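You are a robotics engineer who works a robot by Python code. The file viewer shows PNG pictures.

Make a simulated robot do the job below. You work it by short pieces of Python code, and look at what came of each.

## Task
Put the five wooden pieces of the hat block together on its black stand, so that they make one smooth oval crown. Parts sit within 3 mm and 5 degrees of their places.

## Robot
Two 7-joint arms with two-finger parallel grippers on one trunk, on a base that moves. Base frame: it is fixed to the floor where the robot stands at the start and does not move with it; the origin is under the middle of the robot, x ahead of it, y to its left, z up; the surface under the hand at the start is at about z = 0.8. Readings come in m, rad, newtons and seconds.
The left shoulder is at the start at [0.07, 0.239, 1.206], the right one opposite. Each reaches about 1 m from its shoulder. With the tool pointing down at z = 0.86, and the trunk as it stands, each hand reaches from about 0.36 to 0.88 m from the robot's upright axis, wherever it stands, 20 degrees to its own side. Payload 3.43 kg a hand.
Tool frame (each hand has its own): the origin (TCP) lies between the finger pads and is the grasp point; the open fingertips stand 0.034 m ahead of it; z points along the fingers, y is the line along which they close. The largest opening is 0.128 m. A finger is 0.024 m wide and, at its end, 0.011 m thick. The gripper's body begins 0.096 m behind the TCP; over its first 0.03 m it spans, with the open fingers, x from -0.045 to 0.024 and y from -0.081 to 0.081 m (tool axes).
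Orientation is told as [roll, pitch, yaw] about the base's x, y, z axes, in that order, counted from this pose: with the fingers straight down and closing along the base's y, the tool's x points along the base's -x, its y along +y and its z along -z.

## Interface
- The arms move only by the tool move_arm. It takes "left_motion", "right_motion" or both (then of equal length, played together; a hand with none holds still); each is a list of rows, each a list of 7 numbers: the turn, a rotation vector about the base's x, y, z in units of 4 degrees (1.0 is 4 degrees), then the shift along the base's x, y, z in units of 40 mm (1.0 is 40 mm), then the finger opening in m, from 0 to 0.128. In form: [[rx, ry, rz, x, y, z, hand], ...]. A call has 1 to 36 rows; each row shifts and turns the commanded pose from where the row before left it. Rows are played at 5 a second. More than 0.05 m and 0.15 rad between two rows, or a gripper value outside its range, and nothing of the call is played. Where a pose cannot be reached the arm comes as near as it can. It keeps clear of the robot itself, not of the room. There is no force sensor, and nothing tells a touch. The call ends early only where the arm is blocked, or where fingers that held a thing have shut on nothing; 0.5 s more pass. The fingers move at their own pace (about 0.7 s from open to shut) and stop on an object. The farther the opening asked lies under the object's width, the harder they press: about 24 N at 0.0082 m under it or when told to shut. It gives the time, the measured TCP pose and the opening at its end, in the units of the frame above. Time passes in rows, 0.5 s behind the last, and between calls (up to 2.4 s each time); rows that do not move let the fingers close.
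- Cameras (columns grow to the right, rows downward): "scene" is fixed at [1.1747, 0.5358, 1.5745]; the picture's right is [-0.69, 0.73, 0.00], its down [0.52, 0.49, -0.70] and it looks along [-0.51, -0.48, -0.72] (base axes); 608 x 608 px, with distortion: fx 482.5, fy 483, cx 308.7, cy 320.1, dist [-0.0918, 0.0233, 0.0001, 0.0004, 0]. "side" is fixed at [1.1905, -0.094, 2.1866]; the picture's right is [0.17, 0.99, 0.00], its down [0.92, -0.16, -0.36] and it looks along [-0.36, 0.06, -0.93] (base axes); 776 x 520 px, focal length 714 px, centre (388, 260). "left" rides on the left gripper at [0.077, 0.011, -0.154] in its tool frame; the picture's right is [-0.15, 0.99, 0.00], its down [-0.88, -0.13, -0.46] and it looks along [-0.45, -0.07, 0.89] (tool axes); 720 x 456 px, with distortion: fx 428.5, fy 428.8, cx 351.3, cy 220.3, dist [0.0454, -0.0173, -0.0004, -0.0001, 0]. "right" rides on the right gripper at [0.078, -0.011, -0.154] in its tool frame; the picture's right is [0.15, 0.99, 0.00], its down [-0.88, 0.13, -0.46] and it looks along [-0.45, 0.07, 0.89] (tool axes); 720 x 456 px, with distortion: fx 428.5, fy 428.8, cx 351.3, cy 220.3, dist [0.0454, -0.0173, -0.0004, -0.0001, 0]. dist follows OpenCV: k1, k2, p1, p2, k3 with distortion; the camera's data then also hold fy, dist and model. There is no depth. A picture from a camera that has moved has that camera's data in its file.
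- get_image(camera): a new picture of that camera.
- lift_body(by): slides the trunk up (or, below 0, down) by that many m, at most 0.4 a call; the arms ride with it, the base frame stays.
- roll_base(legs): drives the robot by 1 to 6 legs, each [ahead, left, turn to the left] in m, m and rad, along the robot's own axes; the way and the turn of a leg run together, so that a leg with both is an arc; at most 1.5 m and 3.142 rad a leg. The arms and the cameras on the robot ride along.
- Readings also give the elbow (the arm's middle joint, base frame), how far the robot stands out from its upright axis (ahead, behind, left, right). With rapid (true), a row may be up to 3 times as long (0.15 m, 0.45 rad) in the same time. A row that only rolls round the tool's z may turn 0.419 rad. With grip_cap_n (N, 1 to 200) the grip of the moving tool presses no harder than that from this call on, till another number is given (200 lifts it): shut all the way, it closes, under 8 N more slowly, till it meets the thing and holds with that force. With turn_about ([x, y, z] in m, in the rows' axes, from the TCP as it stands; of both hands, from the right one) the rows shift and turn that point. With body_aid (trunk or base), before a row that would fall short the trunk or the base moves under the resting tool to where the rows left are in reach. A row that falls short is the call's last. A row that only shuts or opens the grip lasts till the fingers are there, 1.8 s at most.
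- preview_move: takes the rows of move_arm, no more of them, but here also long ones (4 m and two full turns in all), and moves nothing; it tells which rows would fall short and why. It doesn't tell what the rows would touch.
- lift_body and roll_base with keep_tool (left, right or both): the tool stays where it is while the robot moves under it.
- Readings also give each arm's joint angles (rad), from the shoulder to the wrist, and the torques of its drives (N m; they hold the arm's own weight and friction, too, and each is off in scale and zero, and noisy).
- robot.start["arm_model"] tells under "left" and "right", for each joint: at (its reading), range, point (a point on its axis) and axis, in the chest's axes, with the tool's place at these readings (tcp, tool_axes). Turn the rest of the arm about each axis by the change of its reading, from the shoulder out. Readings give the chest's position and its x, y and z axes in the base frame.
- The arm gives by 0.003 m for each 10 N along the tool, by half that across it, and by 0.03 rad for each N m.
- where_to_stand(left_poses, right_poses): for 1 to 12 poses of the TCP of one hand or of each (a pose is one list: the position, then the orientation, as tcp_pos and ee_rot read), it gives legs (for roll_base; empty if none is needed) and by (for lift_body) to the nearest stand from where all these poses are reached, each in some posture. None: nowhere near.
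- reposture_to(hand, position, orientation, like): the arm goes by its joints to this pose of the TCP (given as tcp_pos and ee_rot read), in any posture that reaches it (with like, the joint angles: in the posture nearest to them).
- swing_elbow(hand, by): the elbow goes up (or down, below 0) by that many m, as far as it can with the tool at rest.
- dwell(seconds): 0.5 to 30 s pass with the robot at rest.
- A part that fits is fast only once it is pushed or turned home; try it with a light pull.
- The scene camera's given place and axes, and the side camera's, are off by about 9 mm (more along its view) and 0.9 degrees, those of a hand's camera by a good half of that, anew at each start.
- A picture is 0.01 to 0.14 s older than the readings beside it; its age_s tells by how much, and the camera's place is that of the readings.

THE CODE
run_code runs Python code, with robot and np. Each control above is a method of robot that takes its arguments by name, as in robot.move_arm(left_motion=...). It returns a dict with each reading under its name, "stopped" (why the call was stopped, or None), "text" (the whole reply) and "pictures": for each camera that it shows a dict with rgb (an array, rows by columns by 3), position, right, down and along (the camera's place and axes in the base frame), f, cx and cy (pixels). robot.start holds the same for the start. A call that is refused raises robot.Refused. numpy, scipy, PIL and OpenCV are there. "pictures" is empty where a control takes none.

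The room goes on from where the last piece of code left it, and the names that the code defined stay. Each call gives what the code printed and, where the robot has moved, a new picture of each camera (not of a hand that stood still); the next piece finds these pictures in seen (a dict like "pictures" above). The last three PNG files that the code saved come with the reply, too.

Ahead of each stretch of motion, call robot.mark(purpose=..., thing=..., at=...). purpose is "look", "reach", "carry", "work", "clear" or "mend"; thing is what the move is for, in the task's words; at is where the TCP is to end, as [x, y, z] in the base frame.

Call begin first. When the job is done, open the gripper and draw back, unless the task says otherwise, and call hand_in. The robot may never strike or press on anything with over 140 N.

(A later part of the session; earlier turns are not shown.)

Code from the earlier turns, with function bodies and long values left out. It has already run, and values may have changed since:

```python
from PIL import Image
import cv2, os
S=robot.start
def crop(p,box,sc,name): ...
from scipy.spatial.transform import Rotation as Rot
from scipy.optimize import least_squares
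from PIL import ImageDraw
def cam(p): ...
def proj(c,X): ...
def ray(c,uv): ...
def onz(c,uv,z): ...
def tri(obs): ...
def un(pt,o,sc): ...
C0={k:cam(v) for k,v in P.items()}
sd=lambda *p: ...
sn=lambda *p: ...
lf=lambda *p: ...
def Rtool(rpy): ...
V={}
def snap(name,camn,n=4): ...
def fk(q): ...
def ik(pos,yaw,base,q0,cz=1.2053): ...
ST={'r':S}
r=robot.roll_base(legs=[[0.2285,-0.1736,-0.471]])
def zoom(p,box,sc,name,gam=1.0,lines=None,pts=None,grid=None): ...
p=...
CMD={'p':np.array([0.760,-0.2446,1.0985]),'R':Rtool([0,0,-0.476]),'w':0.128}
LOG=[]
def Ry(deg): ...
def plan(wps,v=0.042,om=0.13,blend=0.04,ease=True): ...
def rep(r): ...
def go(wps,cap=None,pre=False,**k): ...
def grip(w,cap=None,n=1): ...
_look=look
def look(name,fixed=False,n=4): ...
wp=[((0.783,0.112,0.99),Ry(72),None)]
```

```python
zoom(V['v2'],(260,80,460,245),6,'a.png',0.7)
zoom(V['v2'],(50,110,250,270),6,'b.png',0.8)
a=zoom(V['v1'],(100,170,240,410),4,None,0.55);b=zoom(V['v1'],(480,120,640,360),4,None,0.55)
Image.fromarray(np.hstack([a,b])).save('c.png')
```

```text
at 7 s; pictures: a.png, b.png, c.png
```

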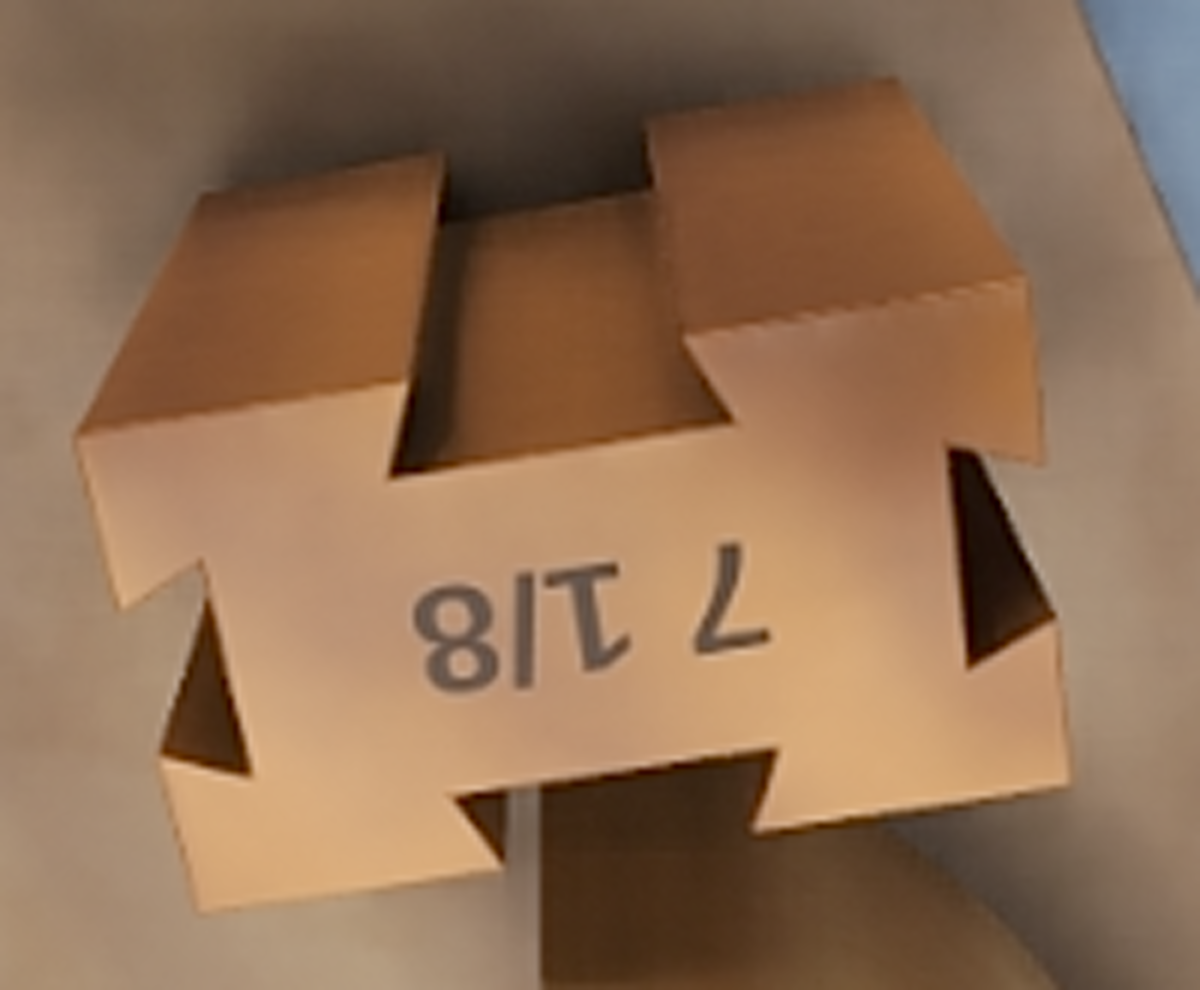

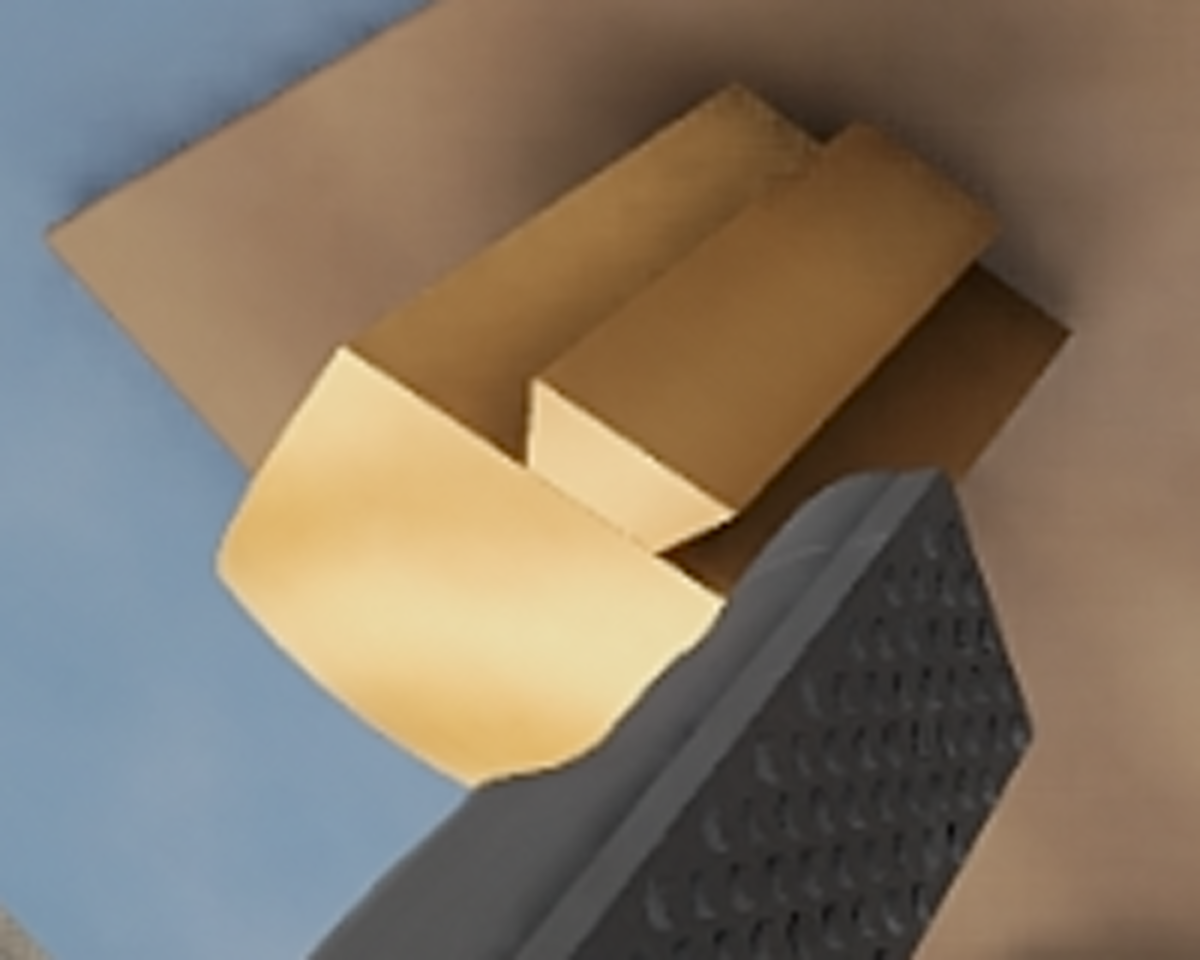

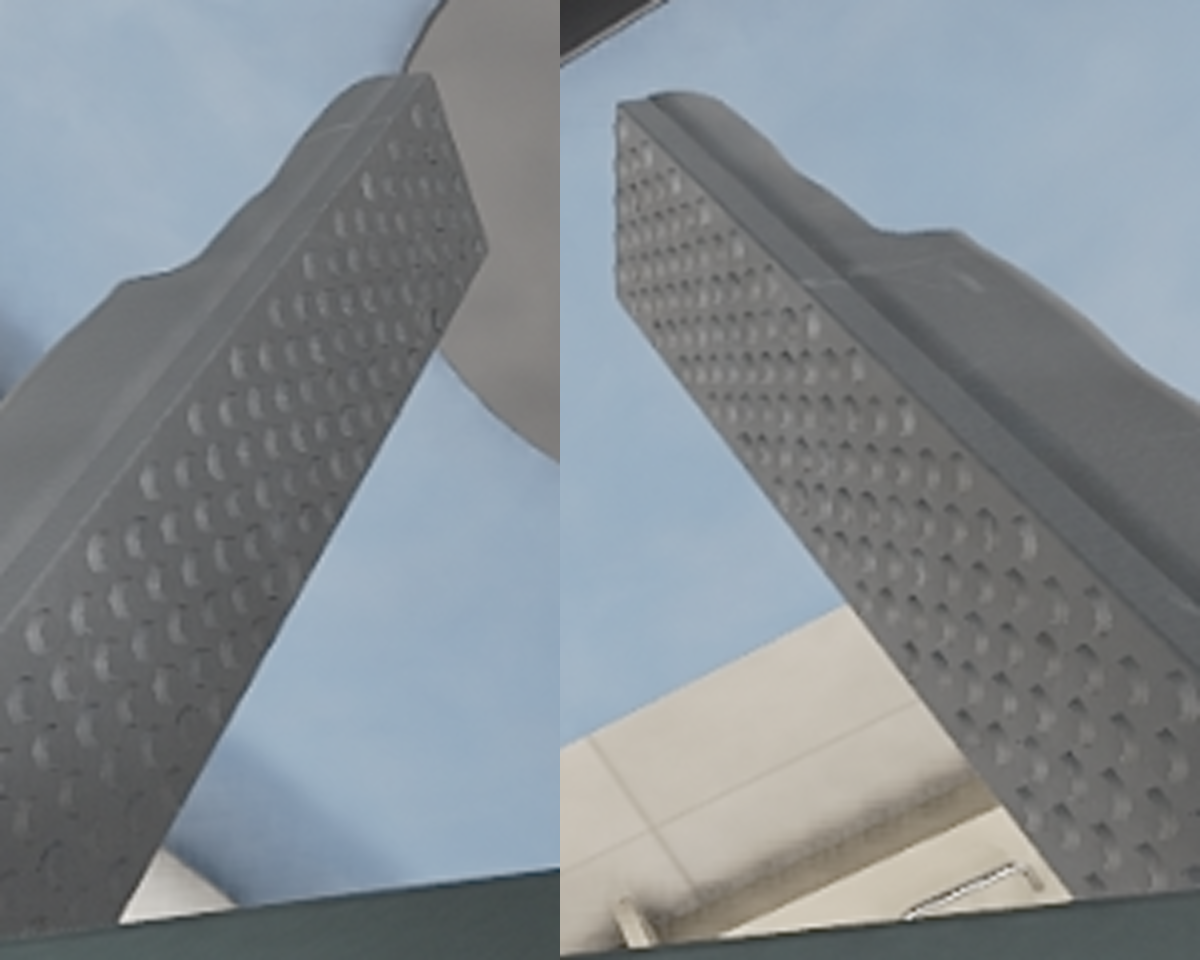

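```python
PR={};X={}
def par(n,v,s): PR[n]=(float(v),float(s)); X[n]=float(v)
def par6(n,st,sr,v=np.zeros(6)):
    for i in range(6): par(f'{n}{i}',v[i],st if i<3 else sr)
def g6(x,n): return np.array([x[f'{n}{i}'] for i in range(6)])
rv2=lambda v: cv2.Rodrigues(np.array(v,float))[0]
def nomHE():
    ts=[];Rs=[]
    for p in V.values():
        if 'tcp' in p: Rt=Rtool(p['rpy']);c=cam(p);ts.append(Rt.T@(c['t']-p['tcp']));Rs.append(c['R']@Rt)
    t=np.clip(np.mean(ts,0),[0.0765,0.0105,-0.1545],[0.0775,0.0115,-0.1535])
    return t,Rot.from_matrix(Rs).mean().as_matrix(),np.std(ts,0)
HE=list(nomHE()); print(HE)
def setmean(n):
    p=V[n];c=cam(p);R2=c['R'].T@HE[1];t2=c['t']-R2@HE[0]
    p['mR']=Rot.from_matrix([R2,Rtool(p['rpy'])]).mean().as_matrix();p['mt']=(t2+p['tcp'])/2;p['c']=c;p['t2']=t2;p['R2']=R2
def addview(n): setmean(n); par6('T'+n+'_',0.0007,0.0012)
def tool(x,n):
    d=g6(x,'T'+n+'_');return rv2(d[3:])@V[n]['mR'],V[n]['mt']+d[:3]
def hcam(x):
    h=g6(x,'he');c=C0['left'];return dict(R=HE[1]@rv2(h[3:]).T,t=HE[0]+h[:3],K=c['K'],d=c['d'])
def getcam(x,n):
    k=V[n]['cam']
    if k!='left':
        d=g6(x,k);c=C0[k];return dict(R=c['R']@rv2(d[3:]).T,t=c['t']+d[:3],K=c['K'],d=c['d'])
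    R,t=tool(x,n);c=hcam(x);return dict(R=c['R']@R.T,t=t+R@c['t'],K=c['K'],d=c['d'])
par6('he',0.004,0.007);par6('side',0.009,0.012);par6('scene',0.009,0.012)
for n in('left0','v1','v2'): addview(n)
for n,v in dict(L=.092,W=.052,H=.1,sm=.026,sb=.034,em=.018,eb=.026,d=.009,zb=.8,ew=.052,etd=.008,etb=.024,etn=.016,std=.008,stb=.032,stn=.024,sl=.18,pl=.03,pw=.022,pc=.002,pcz=.002,ph=.04,zs=.805,bl=.3,bw=.44,eH=.1,sH=.1).items(): par(n,v,0.03)
par('fy',0,0.0005);par('fw',0.024,0.0004);par('fz',0.034,0.0004)
for o,(a,b,c_) in dict(key=(.79,.133,-17.8),e1=(.73,.41,187.7),e2=(.905,.083,202),s1=(.818,.276,1),s2=(.957,.282,6),peg=(.846,-.39,78),board=(.86,.25,0)).items():
    par(o+'x',a,0.1);par(o+'y',b,0.1);par(o+'a',np.radians(c_),1)
Rz=lambda a:np.array([[np.cos(a),-np.sin(a),0],[np.sin(a),np.cos(a),0],[0,0,1.]])
ONSTAND={'peg'};HELD={}
def pose(x,o,n=None):
    if o=='tool': return tool(x,n.split('_')[0])
    if o in HELD:
        R,t=tool(x,n.split('_')[0]);d=g6(x,o+'_');return R@rv2(d[3:])@HELD[o],t+R@d[:3]
    return Rz(x[o+'a']),np.array([x[o+'x'],x[o+'y'],x['zs'] if o in ONSTAND else x['zb']])
_cc={}
def ev(s,x):
    if s not in _cc:_cc[s]=compile(s,'e','eval')
    return np.array(eval(_cc[s],{'np':np},x),float)
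OBS=[];EDG={}
def ob(n,o,f,d,sig=0.5):
    OBS.append((n,o,'['+','.join('('+k+')' for k in d)+']',np.array([f(*v) for v in d.values()]),sig))
cr=lambda o,sc:(lambda *p:un(p,o,sc))
ob('v2','key',cr((260,80),6),{'L/2,-W/2,H':(76,436),'sm/2,-W/2,H':(409,380),'sb/2,-W/2+d,H':(389,480),'-sb/2,-W/2+d,H':(737,421),'-sm/2,-W/2,H':(684,338),'-L/2,-W/2,H':(1029,278),'-L/2,-em/2,H':(1045,466),'-L/2+d,-eb/2,H':(946,442),'-L/2+d,eb/2,H':(967,671),'-L/2,em/2,H':(1058,617),'-L/2,W/2,H':(1072,784),'-sm/2,W/2,H':(751,833),'-sb/2,W/2-d,H':(779,747),'sb/2,W/2-d,H':(452,796),'sm/2,W/2,H':(505,868),'L/2,W/2,H':(200,914),'L/2,em/2,H':(159,755),'L/2-d,eb/2,H':(253,779),'L/2-d,-eb/2,H':(203,559),'L/2,-em/2,H':(121,611),'L/2,-W/2,0':(203,195),'sm/2,-W/2,0':(444,151),'-sm/2,-W/2,0':(646,121),'-L/2,-W/2,0':(896,75)})
ob('v2','e2',cr((50,110),6),{'0,ew/2,eH':(343,345),'0,-ew/2,eH':(728,602),'etd,etb/2,eH':(534,378),'etd,-etb/2,eH':(737,515),'0,etn/2,eH':(527,468),'0,-etn/2,eH':(657,554),'0,ew/2,0':(736,83),'0,-ew/2,0':(1073,331)})
ob('v2','board',cr((50,110),6),{'bl/2,-bw/2,0':(46,238)})
ob('v1','tool',cr((100,170),4),{'fw/2,-.064-fy,fz':(431,74),'-fw/2,-.064-fy,fz':(488,250)})
ob('v1','tool',cr((480,120),4),{'fw/2,.064+fy,fz':(57,104),'-fw/2,.064+fy,fz':(57,295)})
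ob('side0','key',sd,{'-L/2,-W/2,H':(263,243),'-L/2,W/2,H':(386,259),'L/2,W/2,H':(365,459),'L/2,-W/2,H':(241,444),'L/2,W/2,0':(343,526),'L/2,-W/2,0':(224,511)})
ob('scene0','key',sn,{'-L/2,-W/2,H':(562,91),'-L/2,W/2,H':(617,166),'L/2,W/2,H':(436,245),'L/2,-W/2,H':(384,161),'L/2,W/2,0':(446,374)})
ob('left0','key',lf,{'-L/2,-W/2,H':(101,433),'-L/2,W/2,H':(277,452),'-L/2,-W/2,0':(155,238),'-L/2,W/2,0':(301,256),'-L/2+d,-eb/2,H':(148,461),'-L/2+d,eb/2,H':(226,469)})
ob('side0','e1',sd,{'0,ew/2,eH':(844,138),'0,-ew/2,eH':(957,103),'0,ew/2,0':(793,217)});ob('scene0','e1',sn,{'0,ew/2,eH':(1038,417),'0,-ew/2,eH':(1156,484),'etd,etb/2,eH':(1080,422),'etd,-etb/2,eH':(1129,450)})
ob('left0','e1',lf,{'0,ew/2,eH':(990,307),'0,-ew/2,eH':(1168,268),'0,ew/2,0':(890,127),'etd,etb/2,eH':(1042,269),'etd,-etb/2,eH':(1122,252)})
ob('side0','e2',sd,{'0,ew/2,eH':(203,664),'0,-ew/2,eH':(309,598)});ob('scene0','e2',sn,{'0,ew/2,eH':(177,232),'0,-ew/2,eH':(283,267)})
ob('side0','s1',sd,{'std,-stb/2,sH':(626,387),'std,stb/2,sH':(698,374),'0,-sl/2,0':(415,467)});ob('scene0','s1',sn,{'std,-stb/2,sH':(653,385),'std,stb/2,sH':(712,431),'0,sl/2,0':(853,652)})
ob('side0','s2',sd,{'std,-stb/2,sH':(730,701),'std,stb/2,sH':(802,681),'0,-sl/2,0':(504,783)});ob('scene0','s2',sn,{'std,-stb/2,sH':(418,627),'std,stb/2,sH':(484,674),'0,sl/2,0':(661,884),'0,-sl/2,0':(306,615)})
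ob('side0','board',sd,{'-bl/2,-bw/2,0':(43,311),'bl/2,-bw/2,0':(174,942),'bl/2,bw/2,0':(1126,761)});ob('scene0','board',sn,{'-bl/2,-bw/2,0':(467,108),'bl/2,-bw/2,0':(15,459),'-bl/2,bw/2,0':(1164,613)})
ob('v1','peg',cr((255,200),12),{'-pl/2,pw/2,0':(230,298),'pl/2,pw/2,0':(514,184),'pl/2,-pw/2,0':(612,358),'-pl/2,pw/2,ph-pcz':(168,470),'pl/2,pw/2,ph-pcz':(473,348),'pl/2,-pw/2,ph-pcz':(577,535),'-pl/2+pc,pw/2-pc,ph':(189,507),'pl/2-pc,pw/2-pc,ph':(457,401),'pl/2-pc,-pw/2+pc,ph':(542,546),'-pl/2+pc,-pw/2+pc,ph':(277,657)})
ob('side0','peg',cr((140,315),6),{'0,0,ph':(384,388)});ob('scene0','peg',cr((70,240),9),{'0,0,ph':(477,277),'pl/2,-pw/2,0':(493,423),'pl/2,pw/2,0':(565,397)})
def blocks(x,use=None):
    cams={}
    for n,o,s,uv,sig in OBS:
        if use and not use(n,o): continue
        if n not in cams: cams[n]=getcam(x,n)
        R,t=pose(x,o,n); yield (n,o,'pt'),(proj(cams[n],ev(s,x)@R.T+t)-uv).ravel(),sig
    for (n,o),(s,idx,tt,uv,nr,sig) in EDG.items():
        if use and not use(n,o): continue
        if n not in cams: cams[n]=getcam(x,n)
        R,t=pose(x,o,n);E=ev(s,x);Q=E[idx,0]*(1-tt[:,None])+E[idx,1]*tt[:,None]
        yield (n,o,'ed'),((proj(cams[n],Q@R.T+t)-uv)*nr).sum(1),sig
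SD={};EXTRA=[]
def solve(free=None,use=None,verbose=True):
    ks=[k for k in X if free is None or free(k)];m=np.array([PR[k][0] for k in ks]);s=np.array([PR[k][1] for k in ks])
    def f(v):
        x=dict(X);x.update(zip(ks,v));r=np.concatenate([b/sg for _,b,sg in blocks(x,use)]);r=np.sign(r)*np.sqrt(8*(np.sqrt(1+r*r/4)-1))
        return np.concatenate([r,(v-m)/s]+[np.atleast_1d(e(x)) for e in EXTRA])
    so=least_squares(f,[X[k] for k in ks],x_scale=1e-3,method='lm',max_nfev=30*len(ks))
    X.update(zip(ks,so.x));SD.update(zip(ks,np.sqrt(np.diag(np.linalg.inv(so.jac.T@so.jac)))))
    if verbose: print('cost',round(2*so.cost,1),len(so.fun)-len(ks),' '.join(f'{k[0]}/{k[1]}/{k[2]}:{np.sqrt(np.mean(b**2)):.2f}' for k,b,_ in blocks(X,use)))
def show(*ks): print('  '.join(f'{k}={X[k]*1e3:.1f}±{SD.get(k,0)*1e3:.1f}' for k in ks))
def showo(*os_):
    for o in os_: print(o,f"{X[o+'x']:.4f} {X[o+'y']:.4f} {np.degrees(X[o+'a']):.2f}  ±{SD[o+'x']*1e3:.1f} {SD[o+'y']*1e3:.1f} {np.degrees(SD[o+'a']):.2f}")
n6=lambda n:[f'{n}{i}' for i in range(6)]
solve()
DIMS='L W H sm sb em eb d zb ew etd etb etn eH std stb stn sl sH pl pw pc pcz ph zs fy fw fz'.split()
show(*DIMS)
for n in('he','side','scene','Tleft0_','Tv1_','Tv2_'): show(*n6(n))
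showo('key','e1','e2','s1','s2','peg','board')
```

```text
[array([ 0.0773,  0.0115, -0.1535]), array([[-0.1453,  0.9894, -0.0008],
       [-0.8809, -0.1298, -0.4551],
       [-0.4504, -0.0654,  0.8904]]), array([0.0003, 0.0003, 0.001 ])]
cost 264.6 206 v2/key/pt:0.21 v2/e2/pt:4.45 v2/board/pt:0.10 v1/tool/pt:0.24 v1/tool/pt:0.26 side0/key/pt:0.21 scene0/key/pt:0.28 left0/key/pt:0.16 side0/e1/pt:0.44 scene0/e1/pt:0.25 left0/e1/pt:0.92 side0/e2/pt:0.26 scene0/e2/pt:0.29 side0/s1/pt:0.19 scene0/s1/pt:0.09 side0/s2/pt:0.18 scene0/s2/pt:0.13 side0/board/pt:0.25 scene0/board/pt:0.26 v1/peg/pt:0.15 side0/peg/pt:0.05 scene0/peg/pt:0.34
L=89.5±0.3  W=51.7±0.2  H=99.5±0.6  sm=25.7±0.3  sb=33.3±0.3  em=15.6±0.3  eb=23.5±0.3  d=8.9±0.1  zb=807.4±1.7  ew=50.5±0.3  etd=8.7±0.3  etb=21.6±0.3  etn=13.9±0.4  eH=99.3±0.6  std=9.1±0.7  stb=30.8±0.6  stn=24.0±30.0  sl=183.2±0.9  sH=98.9±1.3  pl=30.4±0.5  pw=20.4±0.4  pc=1.9±0.3  pcz=4.5±0.8  ph=37.6±0.8  zs=813.3±2.8  fy=0.9±0.4  fw=23.3±0.2  fz=33.9±0.4
he0=-0.0±0.6  he1=-0.8±0.5  he2=4.7±1.1  he3=-5.6±1.8  he4=-0.1±2.0  he5=6.9±1.7
side0=-1.4±5.1  side1=6.7±4.8  side2=-3.1±3.3  side3=-5.6±3.2  side4=8.2±3.8  side5=-0.8±2.4
scene0=-15.3±3.3  scene1=-11.2±2.2  scene2=-13.3±2.8  scene3=-3.7±2.8  scene4=3.9±4.0  scene5=13.0±2.2
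Tleft0_0=-0.0±0.6  Tleft0_1=0.4±0.6  Tleft0_2=0.6±0.6  Tleft0_3=0.5±1.1  Tleft0_4=-0.1±1.1  Tleft0_5=0.0±1.1
Tv1_0=0.1±0.7  Tv1_1=0.0±0.7  Tv1_2=-0.0±0.7  Tv1_3=-0.0±1.2  Tv1_4=-0.1±1.2  Tv1_5=0.0±1.2
Tv2_0=0.0±0.6  Tv2_1=-0.4±0.6  Tv2_2=-0.5±0.6  Tv2_3=-0.3±1.1  Tv2_4=-0.3±1.1  Tv2_5=-0.1±1.2
key 0.7852 0.1291 -17.57  ±0.7 0.6 0.14
e1 0.7263 0.3994 186.74  ±0.9 1.0 0.64
e2 0.8985 0.0802 202.15  ±0.9 0.7 0.45
s1 0.8139 0.2691 0.83  ±1.0 0.9 0.46
s2 0.9488 0.2760 6.48  ±1.1 0.9 0.34
peg 0.8408 -0.3899 77.60  ±1.1 1.4 0.65
board 0.8545 0.2395 0.77  ±1.0 0.9 0.14
at 7 s; pictures: none, as the robot has not moved
```

```python
for k,b,_ in blocks(X):
    if k[:2] in(('v2','e2'),('left0','e1')): print(k,b.reshape(-1,2).round(1).tolist())
KP=['L/2,-W/2','sm/2,-W/2','sb/2,-W/2+d','-sb/2,-W/2+d','-sm/2,-W/2','-L/2,-W/2','-L/2,-em/2','-L/2+d,-eb/2','-L/2+d,eb/2','-L/2,em/2','-L/2,W/2','-sm/2,W/2','-sb/2,W/2-d','sb/2,W/2-d','sm/2,W/2','L/2,W/2','L/2,em/2','L/2-d,eb/2','L/2-d,-eb/2','L/2,-em/2']
EP=['0,ew/2','0,etn/2','etd,etb/2','etd,-etb/2','0,-etn/2','0,-ew/2'];SP=['0,sl/2','0,stn/2','std,stb/2','std,-stb/2','0,-stn/2','0,-sl/2']
def ring(Pl,z,ids=None): return [(f'{Pl[i]},{z}',f'{Pl[(i+1)%len(Pl)]},{z}') for i in (range(len(Pl)) if ids is None else ids)]
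def vert(Pl,z0,z1,ids): return [(f'{Pl[i]},{z0}',f'{Pl[i]},{z1}') for i in ids]
es=lambda E:'['+','.join(f'(({e[0]}),({e[1]}))' for e in E)+']'
def wire(n,o,E,x=None):
    x=x or X;R,t=pose(x,o,n);c=getcam(x,n);return [proj(c,np.linspace(a,b,6)@R.T+t) for a,b in ev(es(E),x)]
EW=ring(EP,'eH')+ring(EP,0,range(5))+vert(EP,0,'eH',[0,2,3,5])
zoom(V['v2'],(90,110,240,230),8,'a.png',0.7,wire('v2','e2',EW))
zoom(V['left0'],(470,220,580,330),9,'b.png',0.7,wire('left0','e1',EW))
zoom(V['v2'],(150,115,235,185),13,'c.png',0.7)
```

```text
('v2', 'e2', 'pt') [[0.7, 0.3], [15.0, 9.5], [-0.2, -0.2], [-0.3, -0.3], [-0.3, -0.5], [-0.4, -0.5], [0.1, 0.3], [-0.7, -0.2]]
('left0', 'e1', 'pt') [[0.1, -0.1], [2.8, -0.3], [-0.1, -0.2], [-0.5, 0.5], [-0.3, 0.4]]
at 7 s; pictures: a.png, b.png, c.png
```

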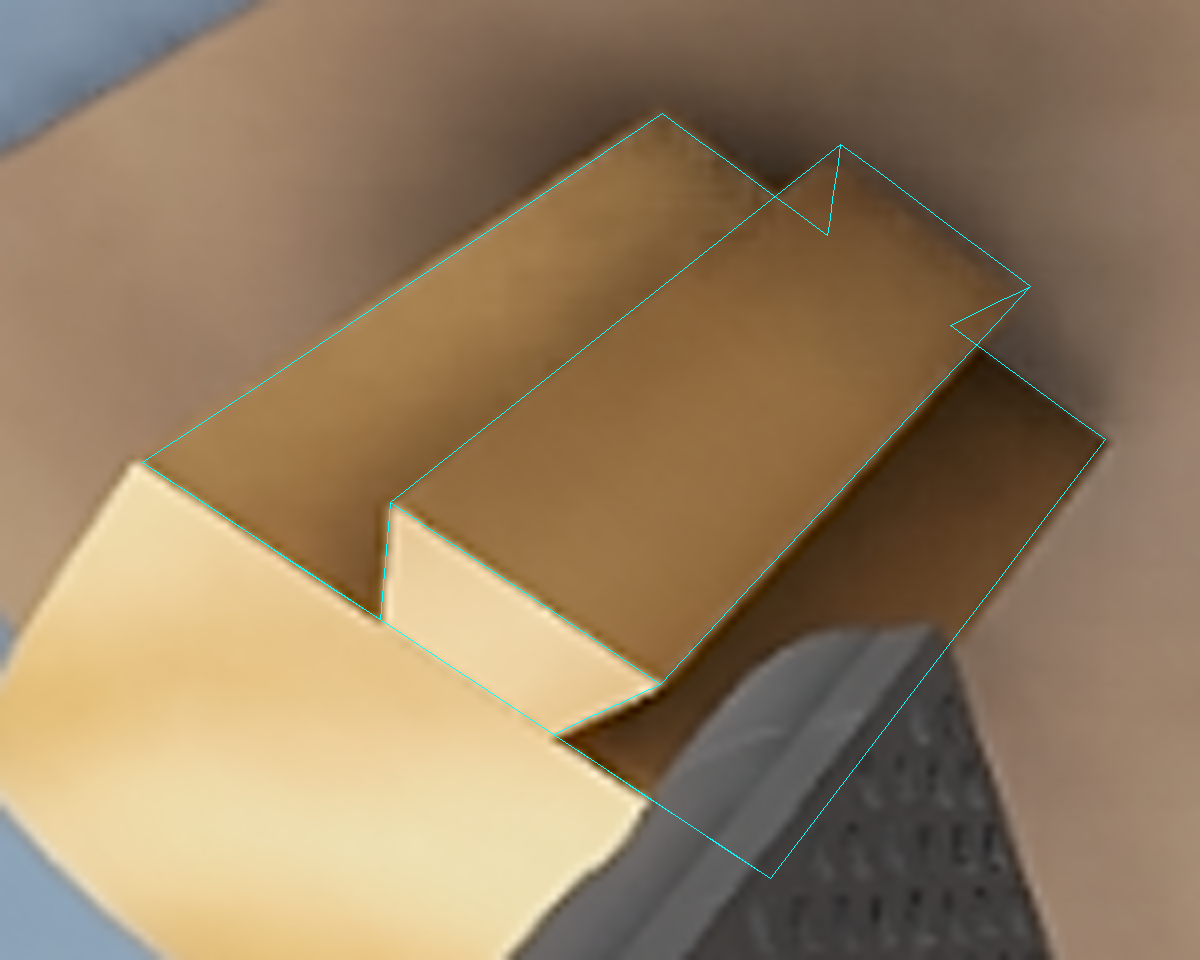

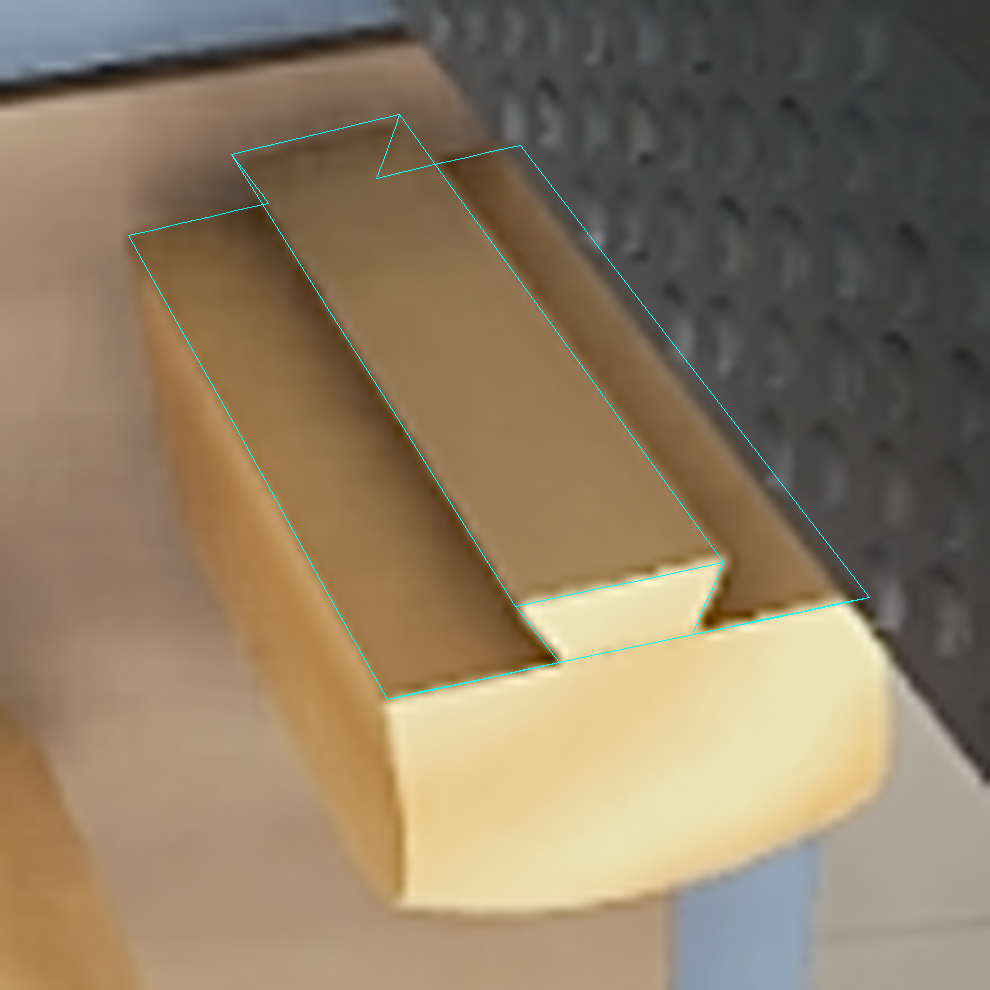

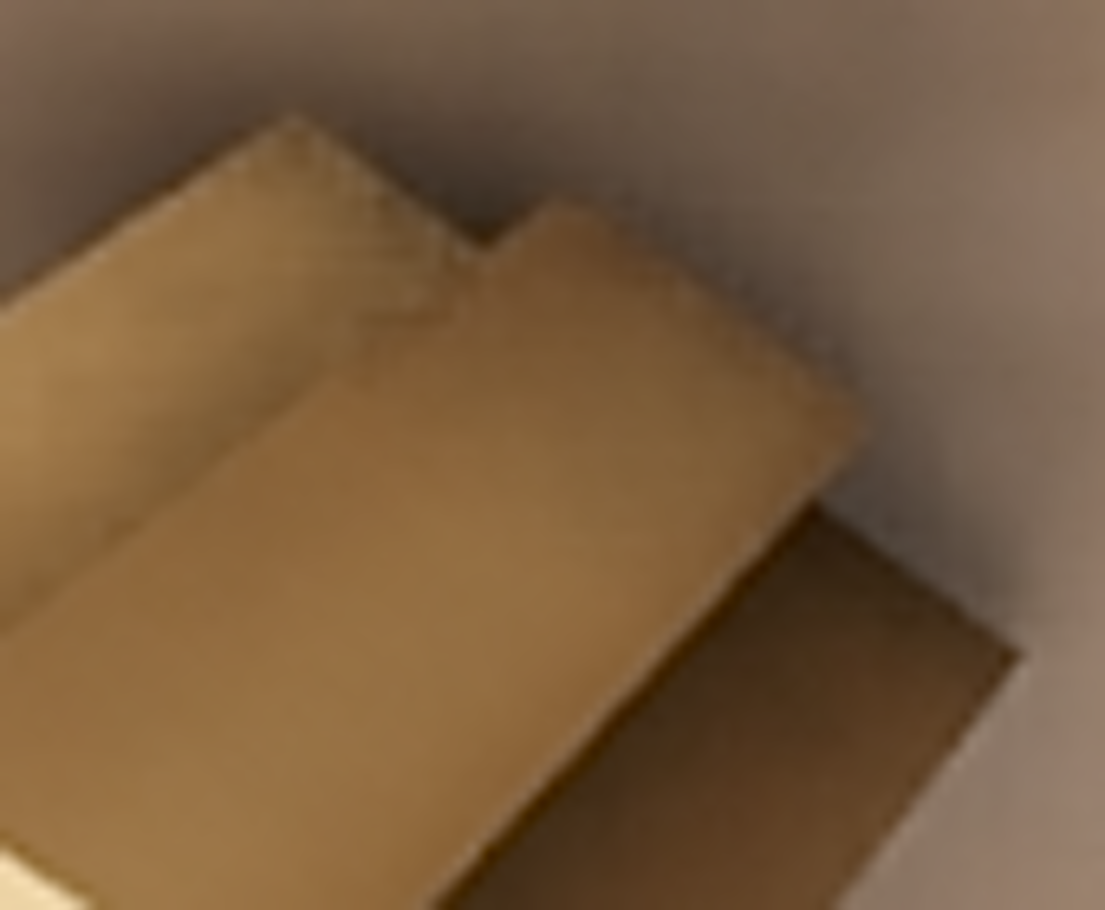

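```python
OBS[:]=[o for o in OBS if o[:2] not in(('v2','e2'),('left0','e1'))]
ob('v2','e2',cr((50,110),6),{'0,ew/2,eH':(343,345),'etd,etb/2,eH':(534,378),'etd,-etb/2,eH':(737,515),'0,etn/2,eH':(527,468),'0,-etn/2,eH':(657,554),'0,ew/2,0':(736,83),'0,-ew/2,0':(1073,331)})
ob('left0','e1',lf,{'0,ew/2,eH':(990,307),'0,ew/2,0':(890,127),'etd,etb/2,eH':(1042,269),'etd,-etb/2,eH':(1122,252)})
PR['fw']=(0.0236,0.0004)
solve();show(*DIMS);show(*n6('he'));showo('key','e1','e2','s1','s2','peg')
def onplane(n,o,uv,ax,val=0):
    R,t=pose(X,o,n);c=getcam(X,n);d=ray(c,uv)@R;o_=R.T@(c['t']-t);return o_+d*((val-o_[ax])/d[:,ax])[:,None]
print(onplane('scene0','s1',[sn(*p) for p in [(720,416),(770,455),(815,490),(850,523),(870,555),(875,580),(853,652),(668,375),(620,337),(580,305),(550,293),(533,303),(533,393)]],0)*1e3)
print(onplane('left0','s1',[lf(*p) for p in [(365,380),(420,316),(500,273),(640,245),(760,263),(850,315)]],2)*1e3)
print(onplane('scene0','e1',[sn(*p) for p in [(945,624),(990,666),(1055,687)]],2)*1e3)
print(onplane('scene0','e2',[sn(*p) for p in [(160,440),(200,472),(255,483)]],2)*1e3)
print(onplane('v2','s2',[(216,272),(260,278),(290,292)],2)*1e3)
zoom(V['scene0'],(235,380,400,545),7,'a.png',0.9)
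zoom(V['v2'],(175,200,490,400),4,'b.png',0.7)
```

```text
cost 53.8 202 v2/key/pt:0.21 v2/board/pt:0.12 v1/tool/pt:0.19 v1/tool/pt:0.19 side0/key/pt:0.21 scene0/key/pt:0.28 left0/key/pt:0.18 side0/e1/pt:0.39 scene0/e1/pt:0.20 side0/e2/pt:0.11 scene0/e2/pt:0.32 side0/s1/pt:0.19 scene0/s1/pt:0.09 side0/s2/pt:0.18 scene0/s2/pt:0.13 side0/board/pt:0.25 scene0/board/pt:0.28 v1/peg/pt:0.15 side0/peg/pt:0.05 scene0/peg/pt:0.34 v2/e2/pt:0.16 left0/e1/pt:0.18
L=89.6±0.3  W=51.7±0.2  H=99.6±0.6  sm=25.7±0.3  sb=33.3±0.3  em=15.6±0.3  eb=23.6±0.3  d=8.9±0.1  zb=807.1±1.7  ew=51.4±0.3  etd=8.7±0.3  etb=21.6±0.3  etn=13.9±0.4  eH=99.4±0.6  std=9.1±0.7  stb=30.8±0.6  stn=24.0±30.0  sl=183.4±0.9  sH=99.0±1.3  pl=30.4±0.5  pw=20.4±0.4  pc=1.9±0.3  pcz=4.6±0.8  ph=37.6±0.8  zs=812.8±2.8  fy=0.8±0.4  fw=23.2±0.2  fz=33.9±0.4
he0=-0.2±0.6  he1=-0.8±0.5  he2=5.1±1.1  he3=-5.6±1.8  he4=-0.1±2.0  he5=6.8±1.7
key 0.7852 0.1292 -17.56  ±0.7 0.6 0.14
e1 0.7260 0.3998 187.45  ±0.9 1.0 0.78
e2 0.8984 0.0805 202.21  ±0.9 0.7 0.44
s1 0.8138 0.2694 0.88  ±1.0 0.9 0.46
s2 0.9488 0.2763 6.51  ±1.1 1.0 0.34
peg 0.8410 -0.3901 77.60  ±1.1 1.4 0.65
[[  0.      11.9348  95.3691]
 [  0.      37.5039  94.7349]
 [  0.      59.9172  94.2133]
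 [  0.      77.5152  90.0311]
 [  0.      88.787   78.9996]
 [  0.      93.3742  64.7777]
 [  0.      91.8381   0.3188]
 [  0.     -15.4557  96.3072]
 [  0.     -41.4859  97.2672]
 [  0.     -63.7571  98.2928]
 [  0.     -80.8458  90.5625]
 [  0.     -90.9414  73.7671]
 [  0.     -91.8152   2.9289]]
[[ -5.987  -89.0506   0.    ]
 [-31.3947 -63.9601   0.    ]
 [-45.2115 -32.5711   0.    ]
 [-48.7275  17.999    0.    ]
 [-33.8468  59.2121   0.    ]
 [ -5.5188  89.6239   0.    ]]
[[-46.7953  24.5865   0.    ]
 [-52.4006   0.1609   0.    ]
 [-44.865  -26.1279   0.    ]]
[[-44.3937  26.0312   0.    ]
 [-52.0111   1.2177   0.    ]
 [-47.6097 -24.1544   0.    ]]
[[ -1.2489 -91.2575   0.    ]
 [-30.6141 -63.6449   0.    ]
 [-44.1716 -35.4435   0.    ]]
at 7 s; pictures: a.png, b.png
```

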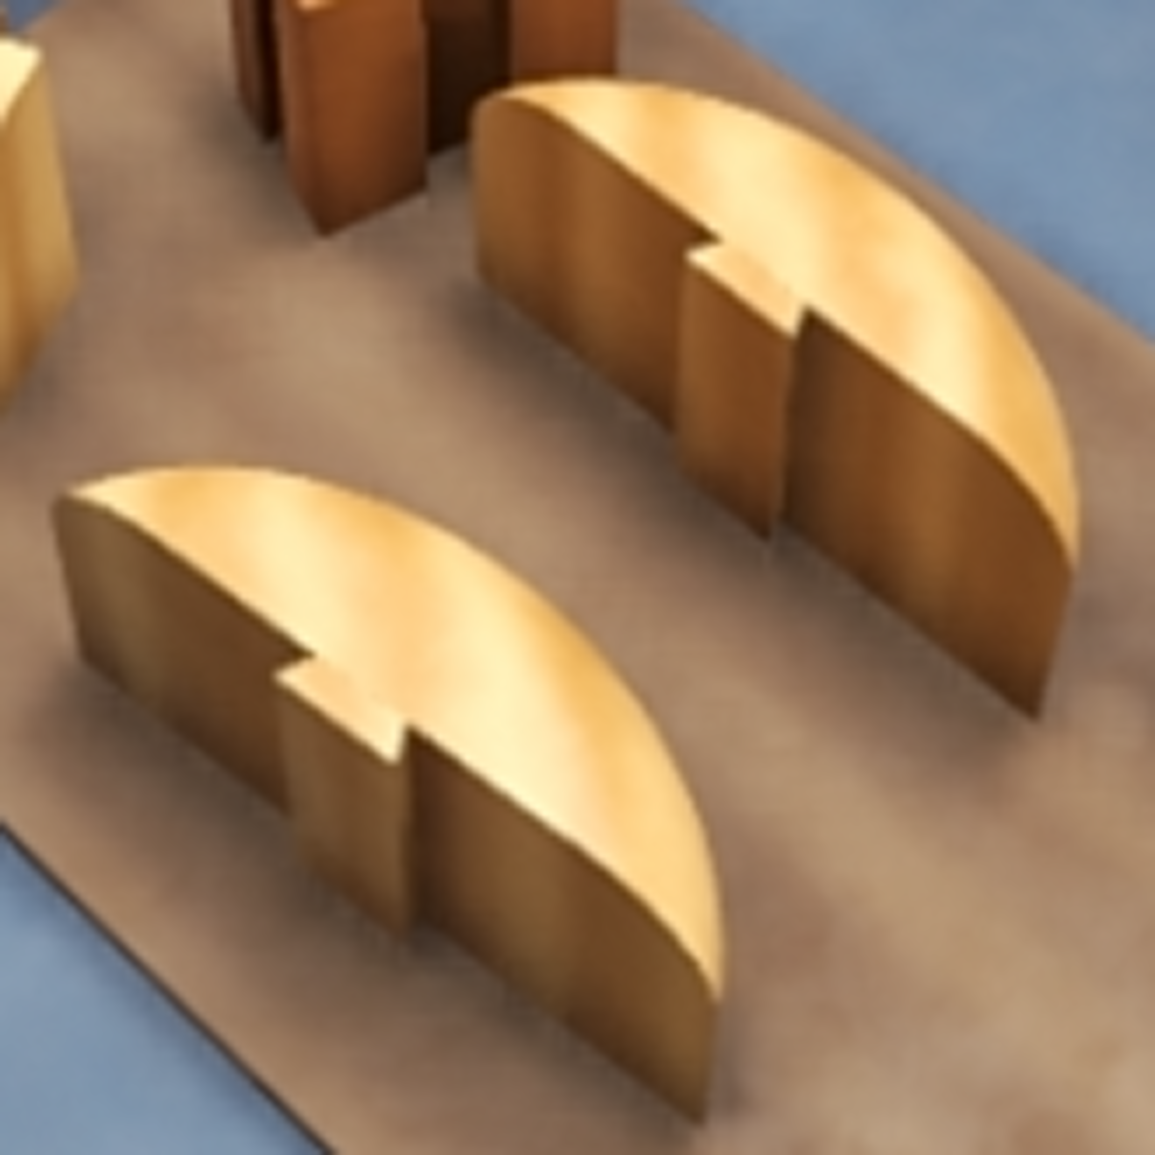

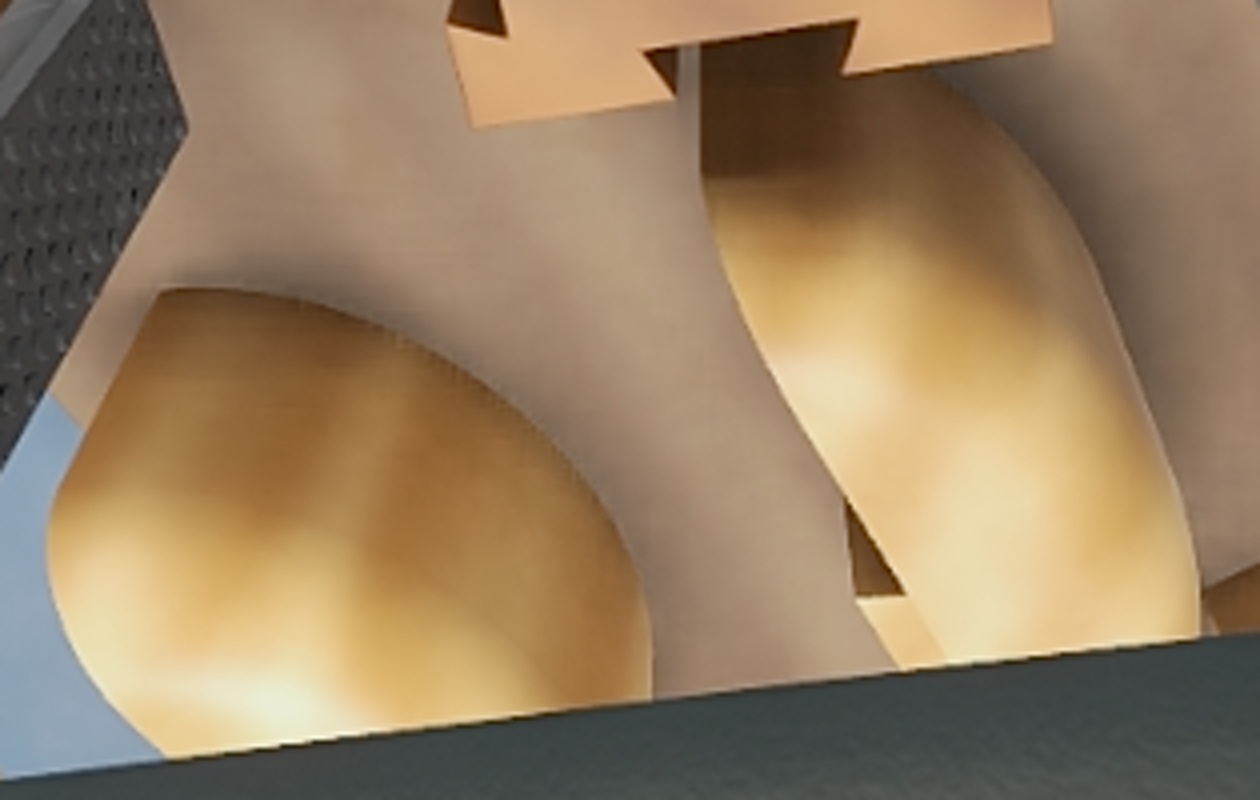

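```python
def offs(n):
    R,t=tool(X,n);return t-V[n]['cp'],Rot.from_matrix(R@V[n]['cR'].T).as_rotvec()
OFF=list(offs('v2'));print(OFF)
def W_(p,R,w=None): return (np.array(p)-OFF[0],None if R is None else rv2(-OFF[1])@R,w)
kc=np.array([X['keyx'],X['keyy']]);ky=np.degrees(X['keya'])+90
go([W_((*kc,0.955),Ry(ky),0.112),W_((*kc,0.887),Ry(ky),0.108)],v=0.03,blend=0.015)
look('v3');addview('v3')
```

```text
[array([-0.0017,  0.0014,  0.0015]), array([-0.0053, -0.0021, -0.0038])]
t 8.4 stopped None tcp [0.787, 0.1299, 0.8869] rot [0.004, -0.002, 1.271] w 0.1101 
  dp mm [0.2 2.1 1.4] dr mrad [-2.2  1.1  2.9] 
  q [1.306, 1.676, -1.562, 2.016, 1.482, -1.332, 2.1] tau [7.32, 6.9, 9.62, 1.36, -0.02, 0.11, 0.04] chest [0.1836, -0.2195, 1.2048]
at 8 s; pictures: scene, left, side
```

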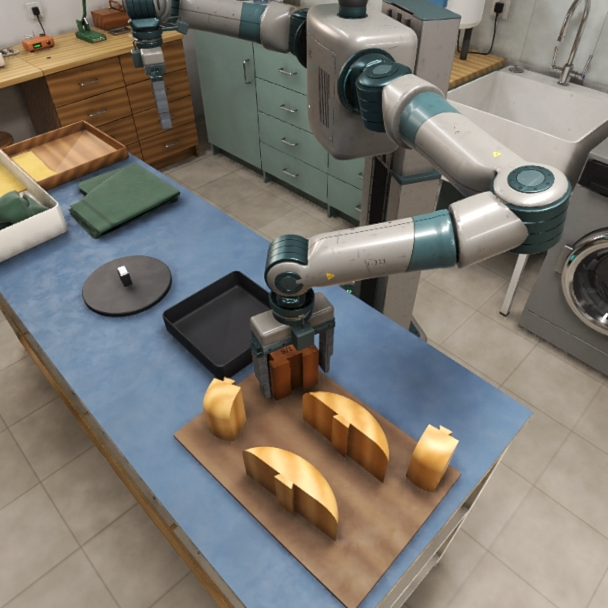

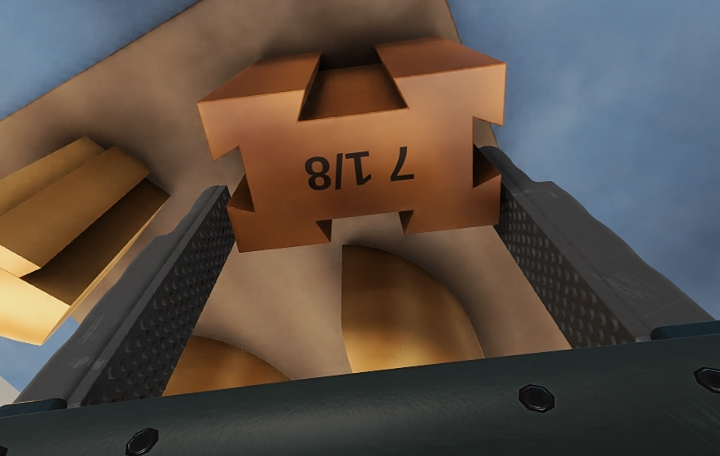

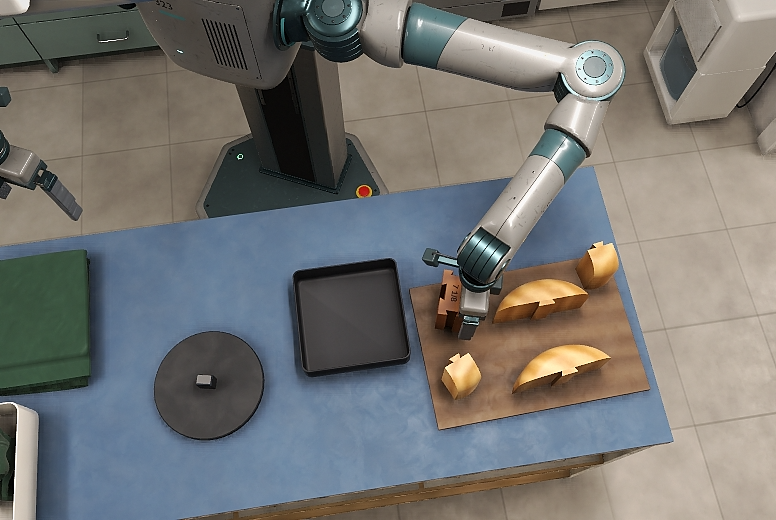

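```python
snap('v3_side','side',2);snap('v3_scene','scene',2)
KW=ring(KP,'H')+vert(KP,0,'H',[0,5,10,15])
zoom(V['v3'],(140,10,580,340),2.7,'a.png',0.7,wire('v3','key',KW))
Image.fromarray(np.hstack([zoom(V[n],(415,250,515,360),6,None,0.7,wire(n,'key',KW)) for n in('v2_side','v3_side')])).save('b.png')
Image.fromarray(np.hstack([zoom(V[n],(240,310,340,420),6,None,0.7,wire(n,'key',KW)) for n in('v2_scene','v3_scene')])).save('c.png')
print(ST['r']['text'])
```

```text
clock: 8.4
left_tcp_pos: [0.787, 0.1299, 0.8869]
left_ee_rot: [0.004, -0.002, 1.271]
left_gripper_width: 0.1101
left_joint angles: [1.306, 1.676, -1.562, 2.016, 1.482, -1.332, 2.1]
left_joint torques: [7.32, 6.9, 9.62, 1.36, -0.02, 0.11, 0.04]
left_elbow: [0.54, 0.3467, 1.2098]
right_tcp_pos: [0.5355, -0.6016, 1.093]
right_ee_rot: [-0.002, 0.003, -0.476]
right_gripper_width: 0.1282
right_joint angles: [1.686, 0.716, -1.342, 2.112, -1.337, 1.784, -1.71]
right_joint torques: [21.35, -0.93, 10.16, 1.59, -0.03, 0.28, -0.03]
right_elbow: [0.3158, -0.8489, 1.2513]
left joints allow a turn about the tool's z of: [5.061, -0.873]
trunk travel left (down, up): [-0.686, 0.254]
robot x, y, heading: [0.177, -0.2206, -0.476]
stands out: [0.536, 0.299, 0.737, 0.571]
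chest position: [0.1836, -0.2195, 1.2048]
chest axes: [[0.8885, -0.4589, -0.0029], [0.4589, 0.8885, -0.0013], [0.0032, -0.0002, 1.0]]
at 8 s; pictures: a.png, b.png, c.png
```

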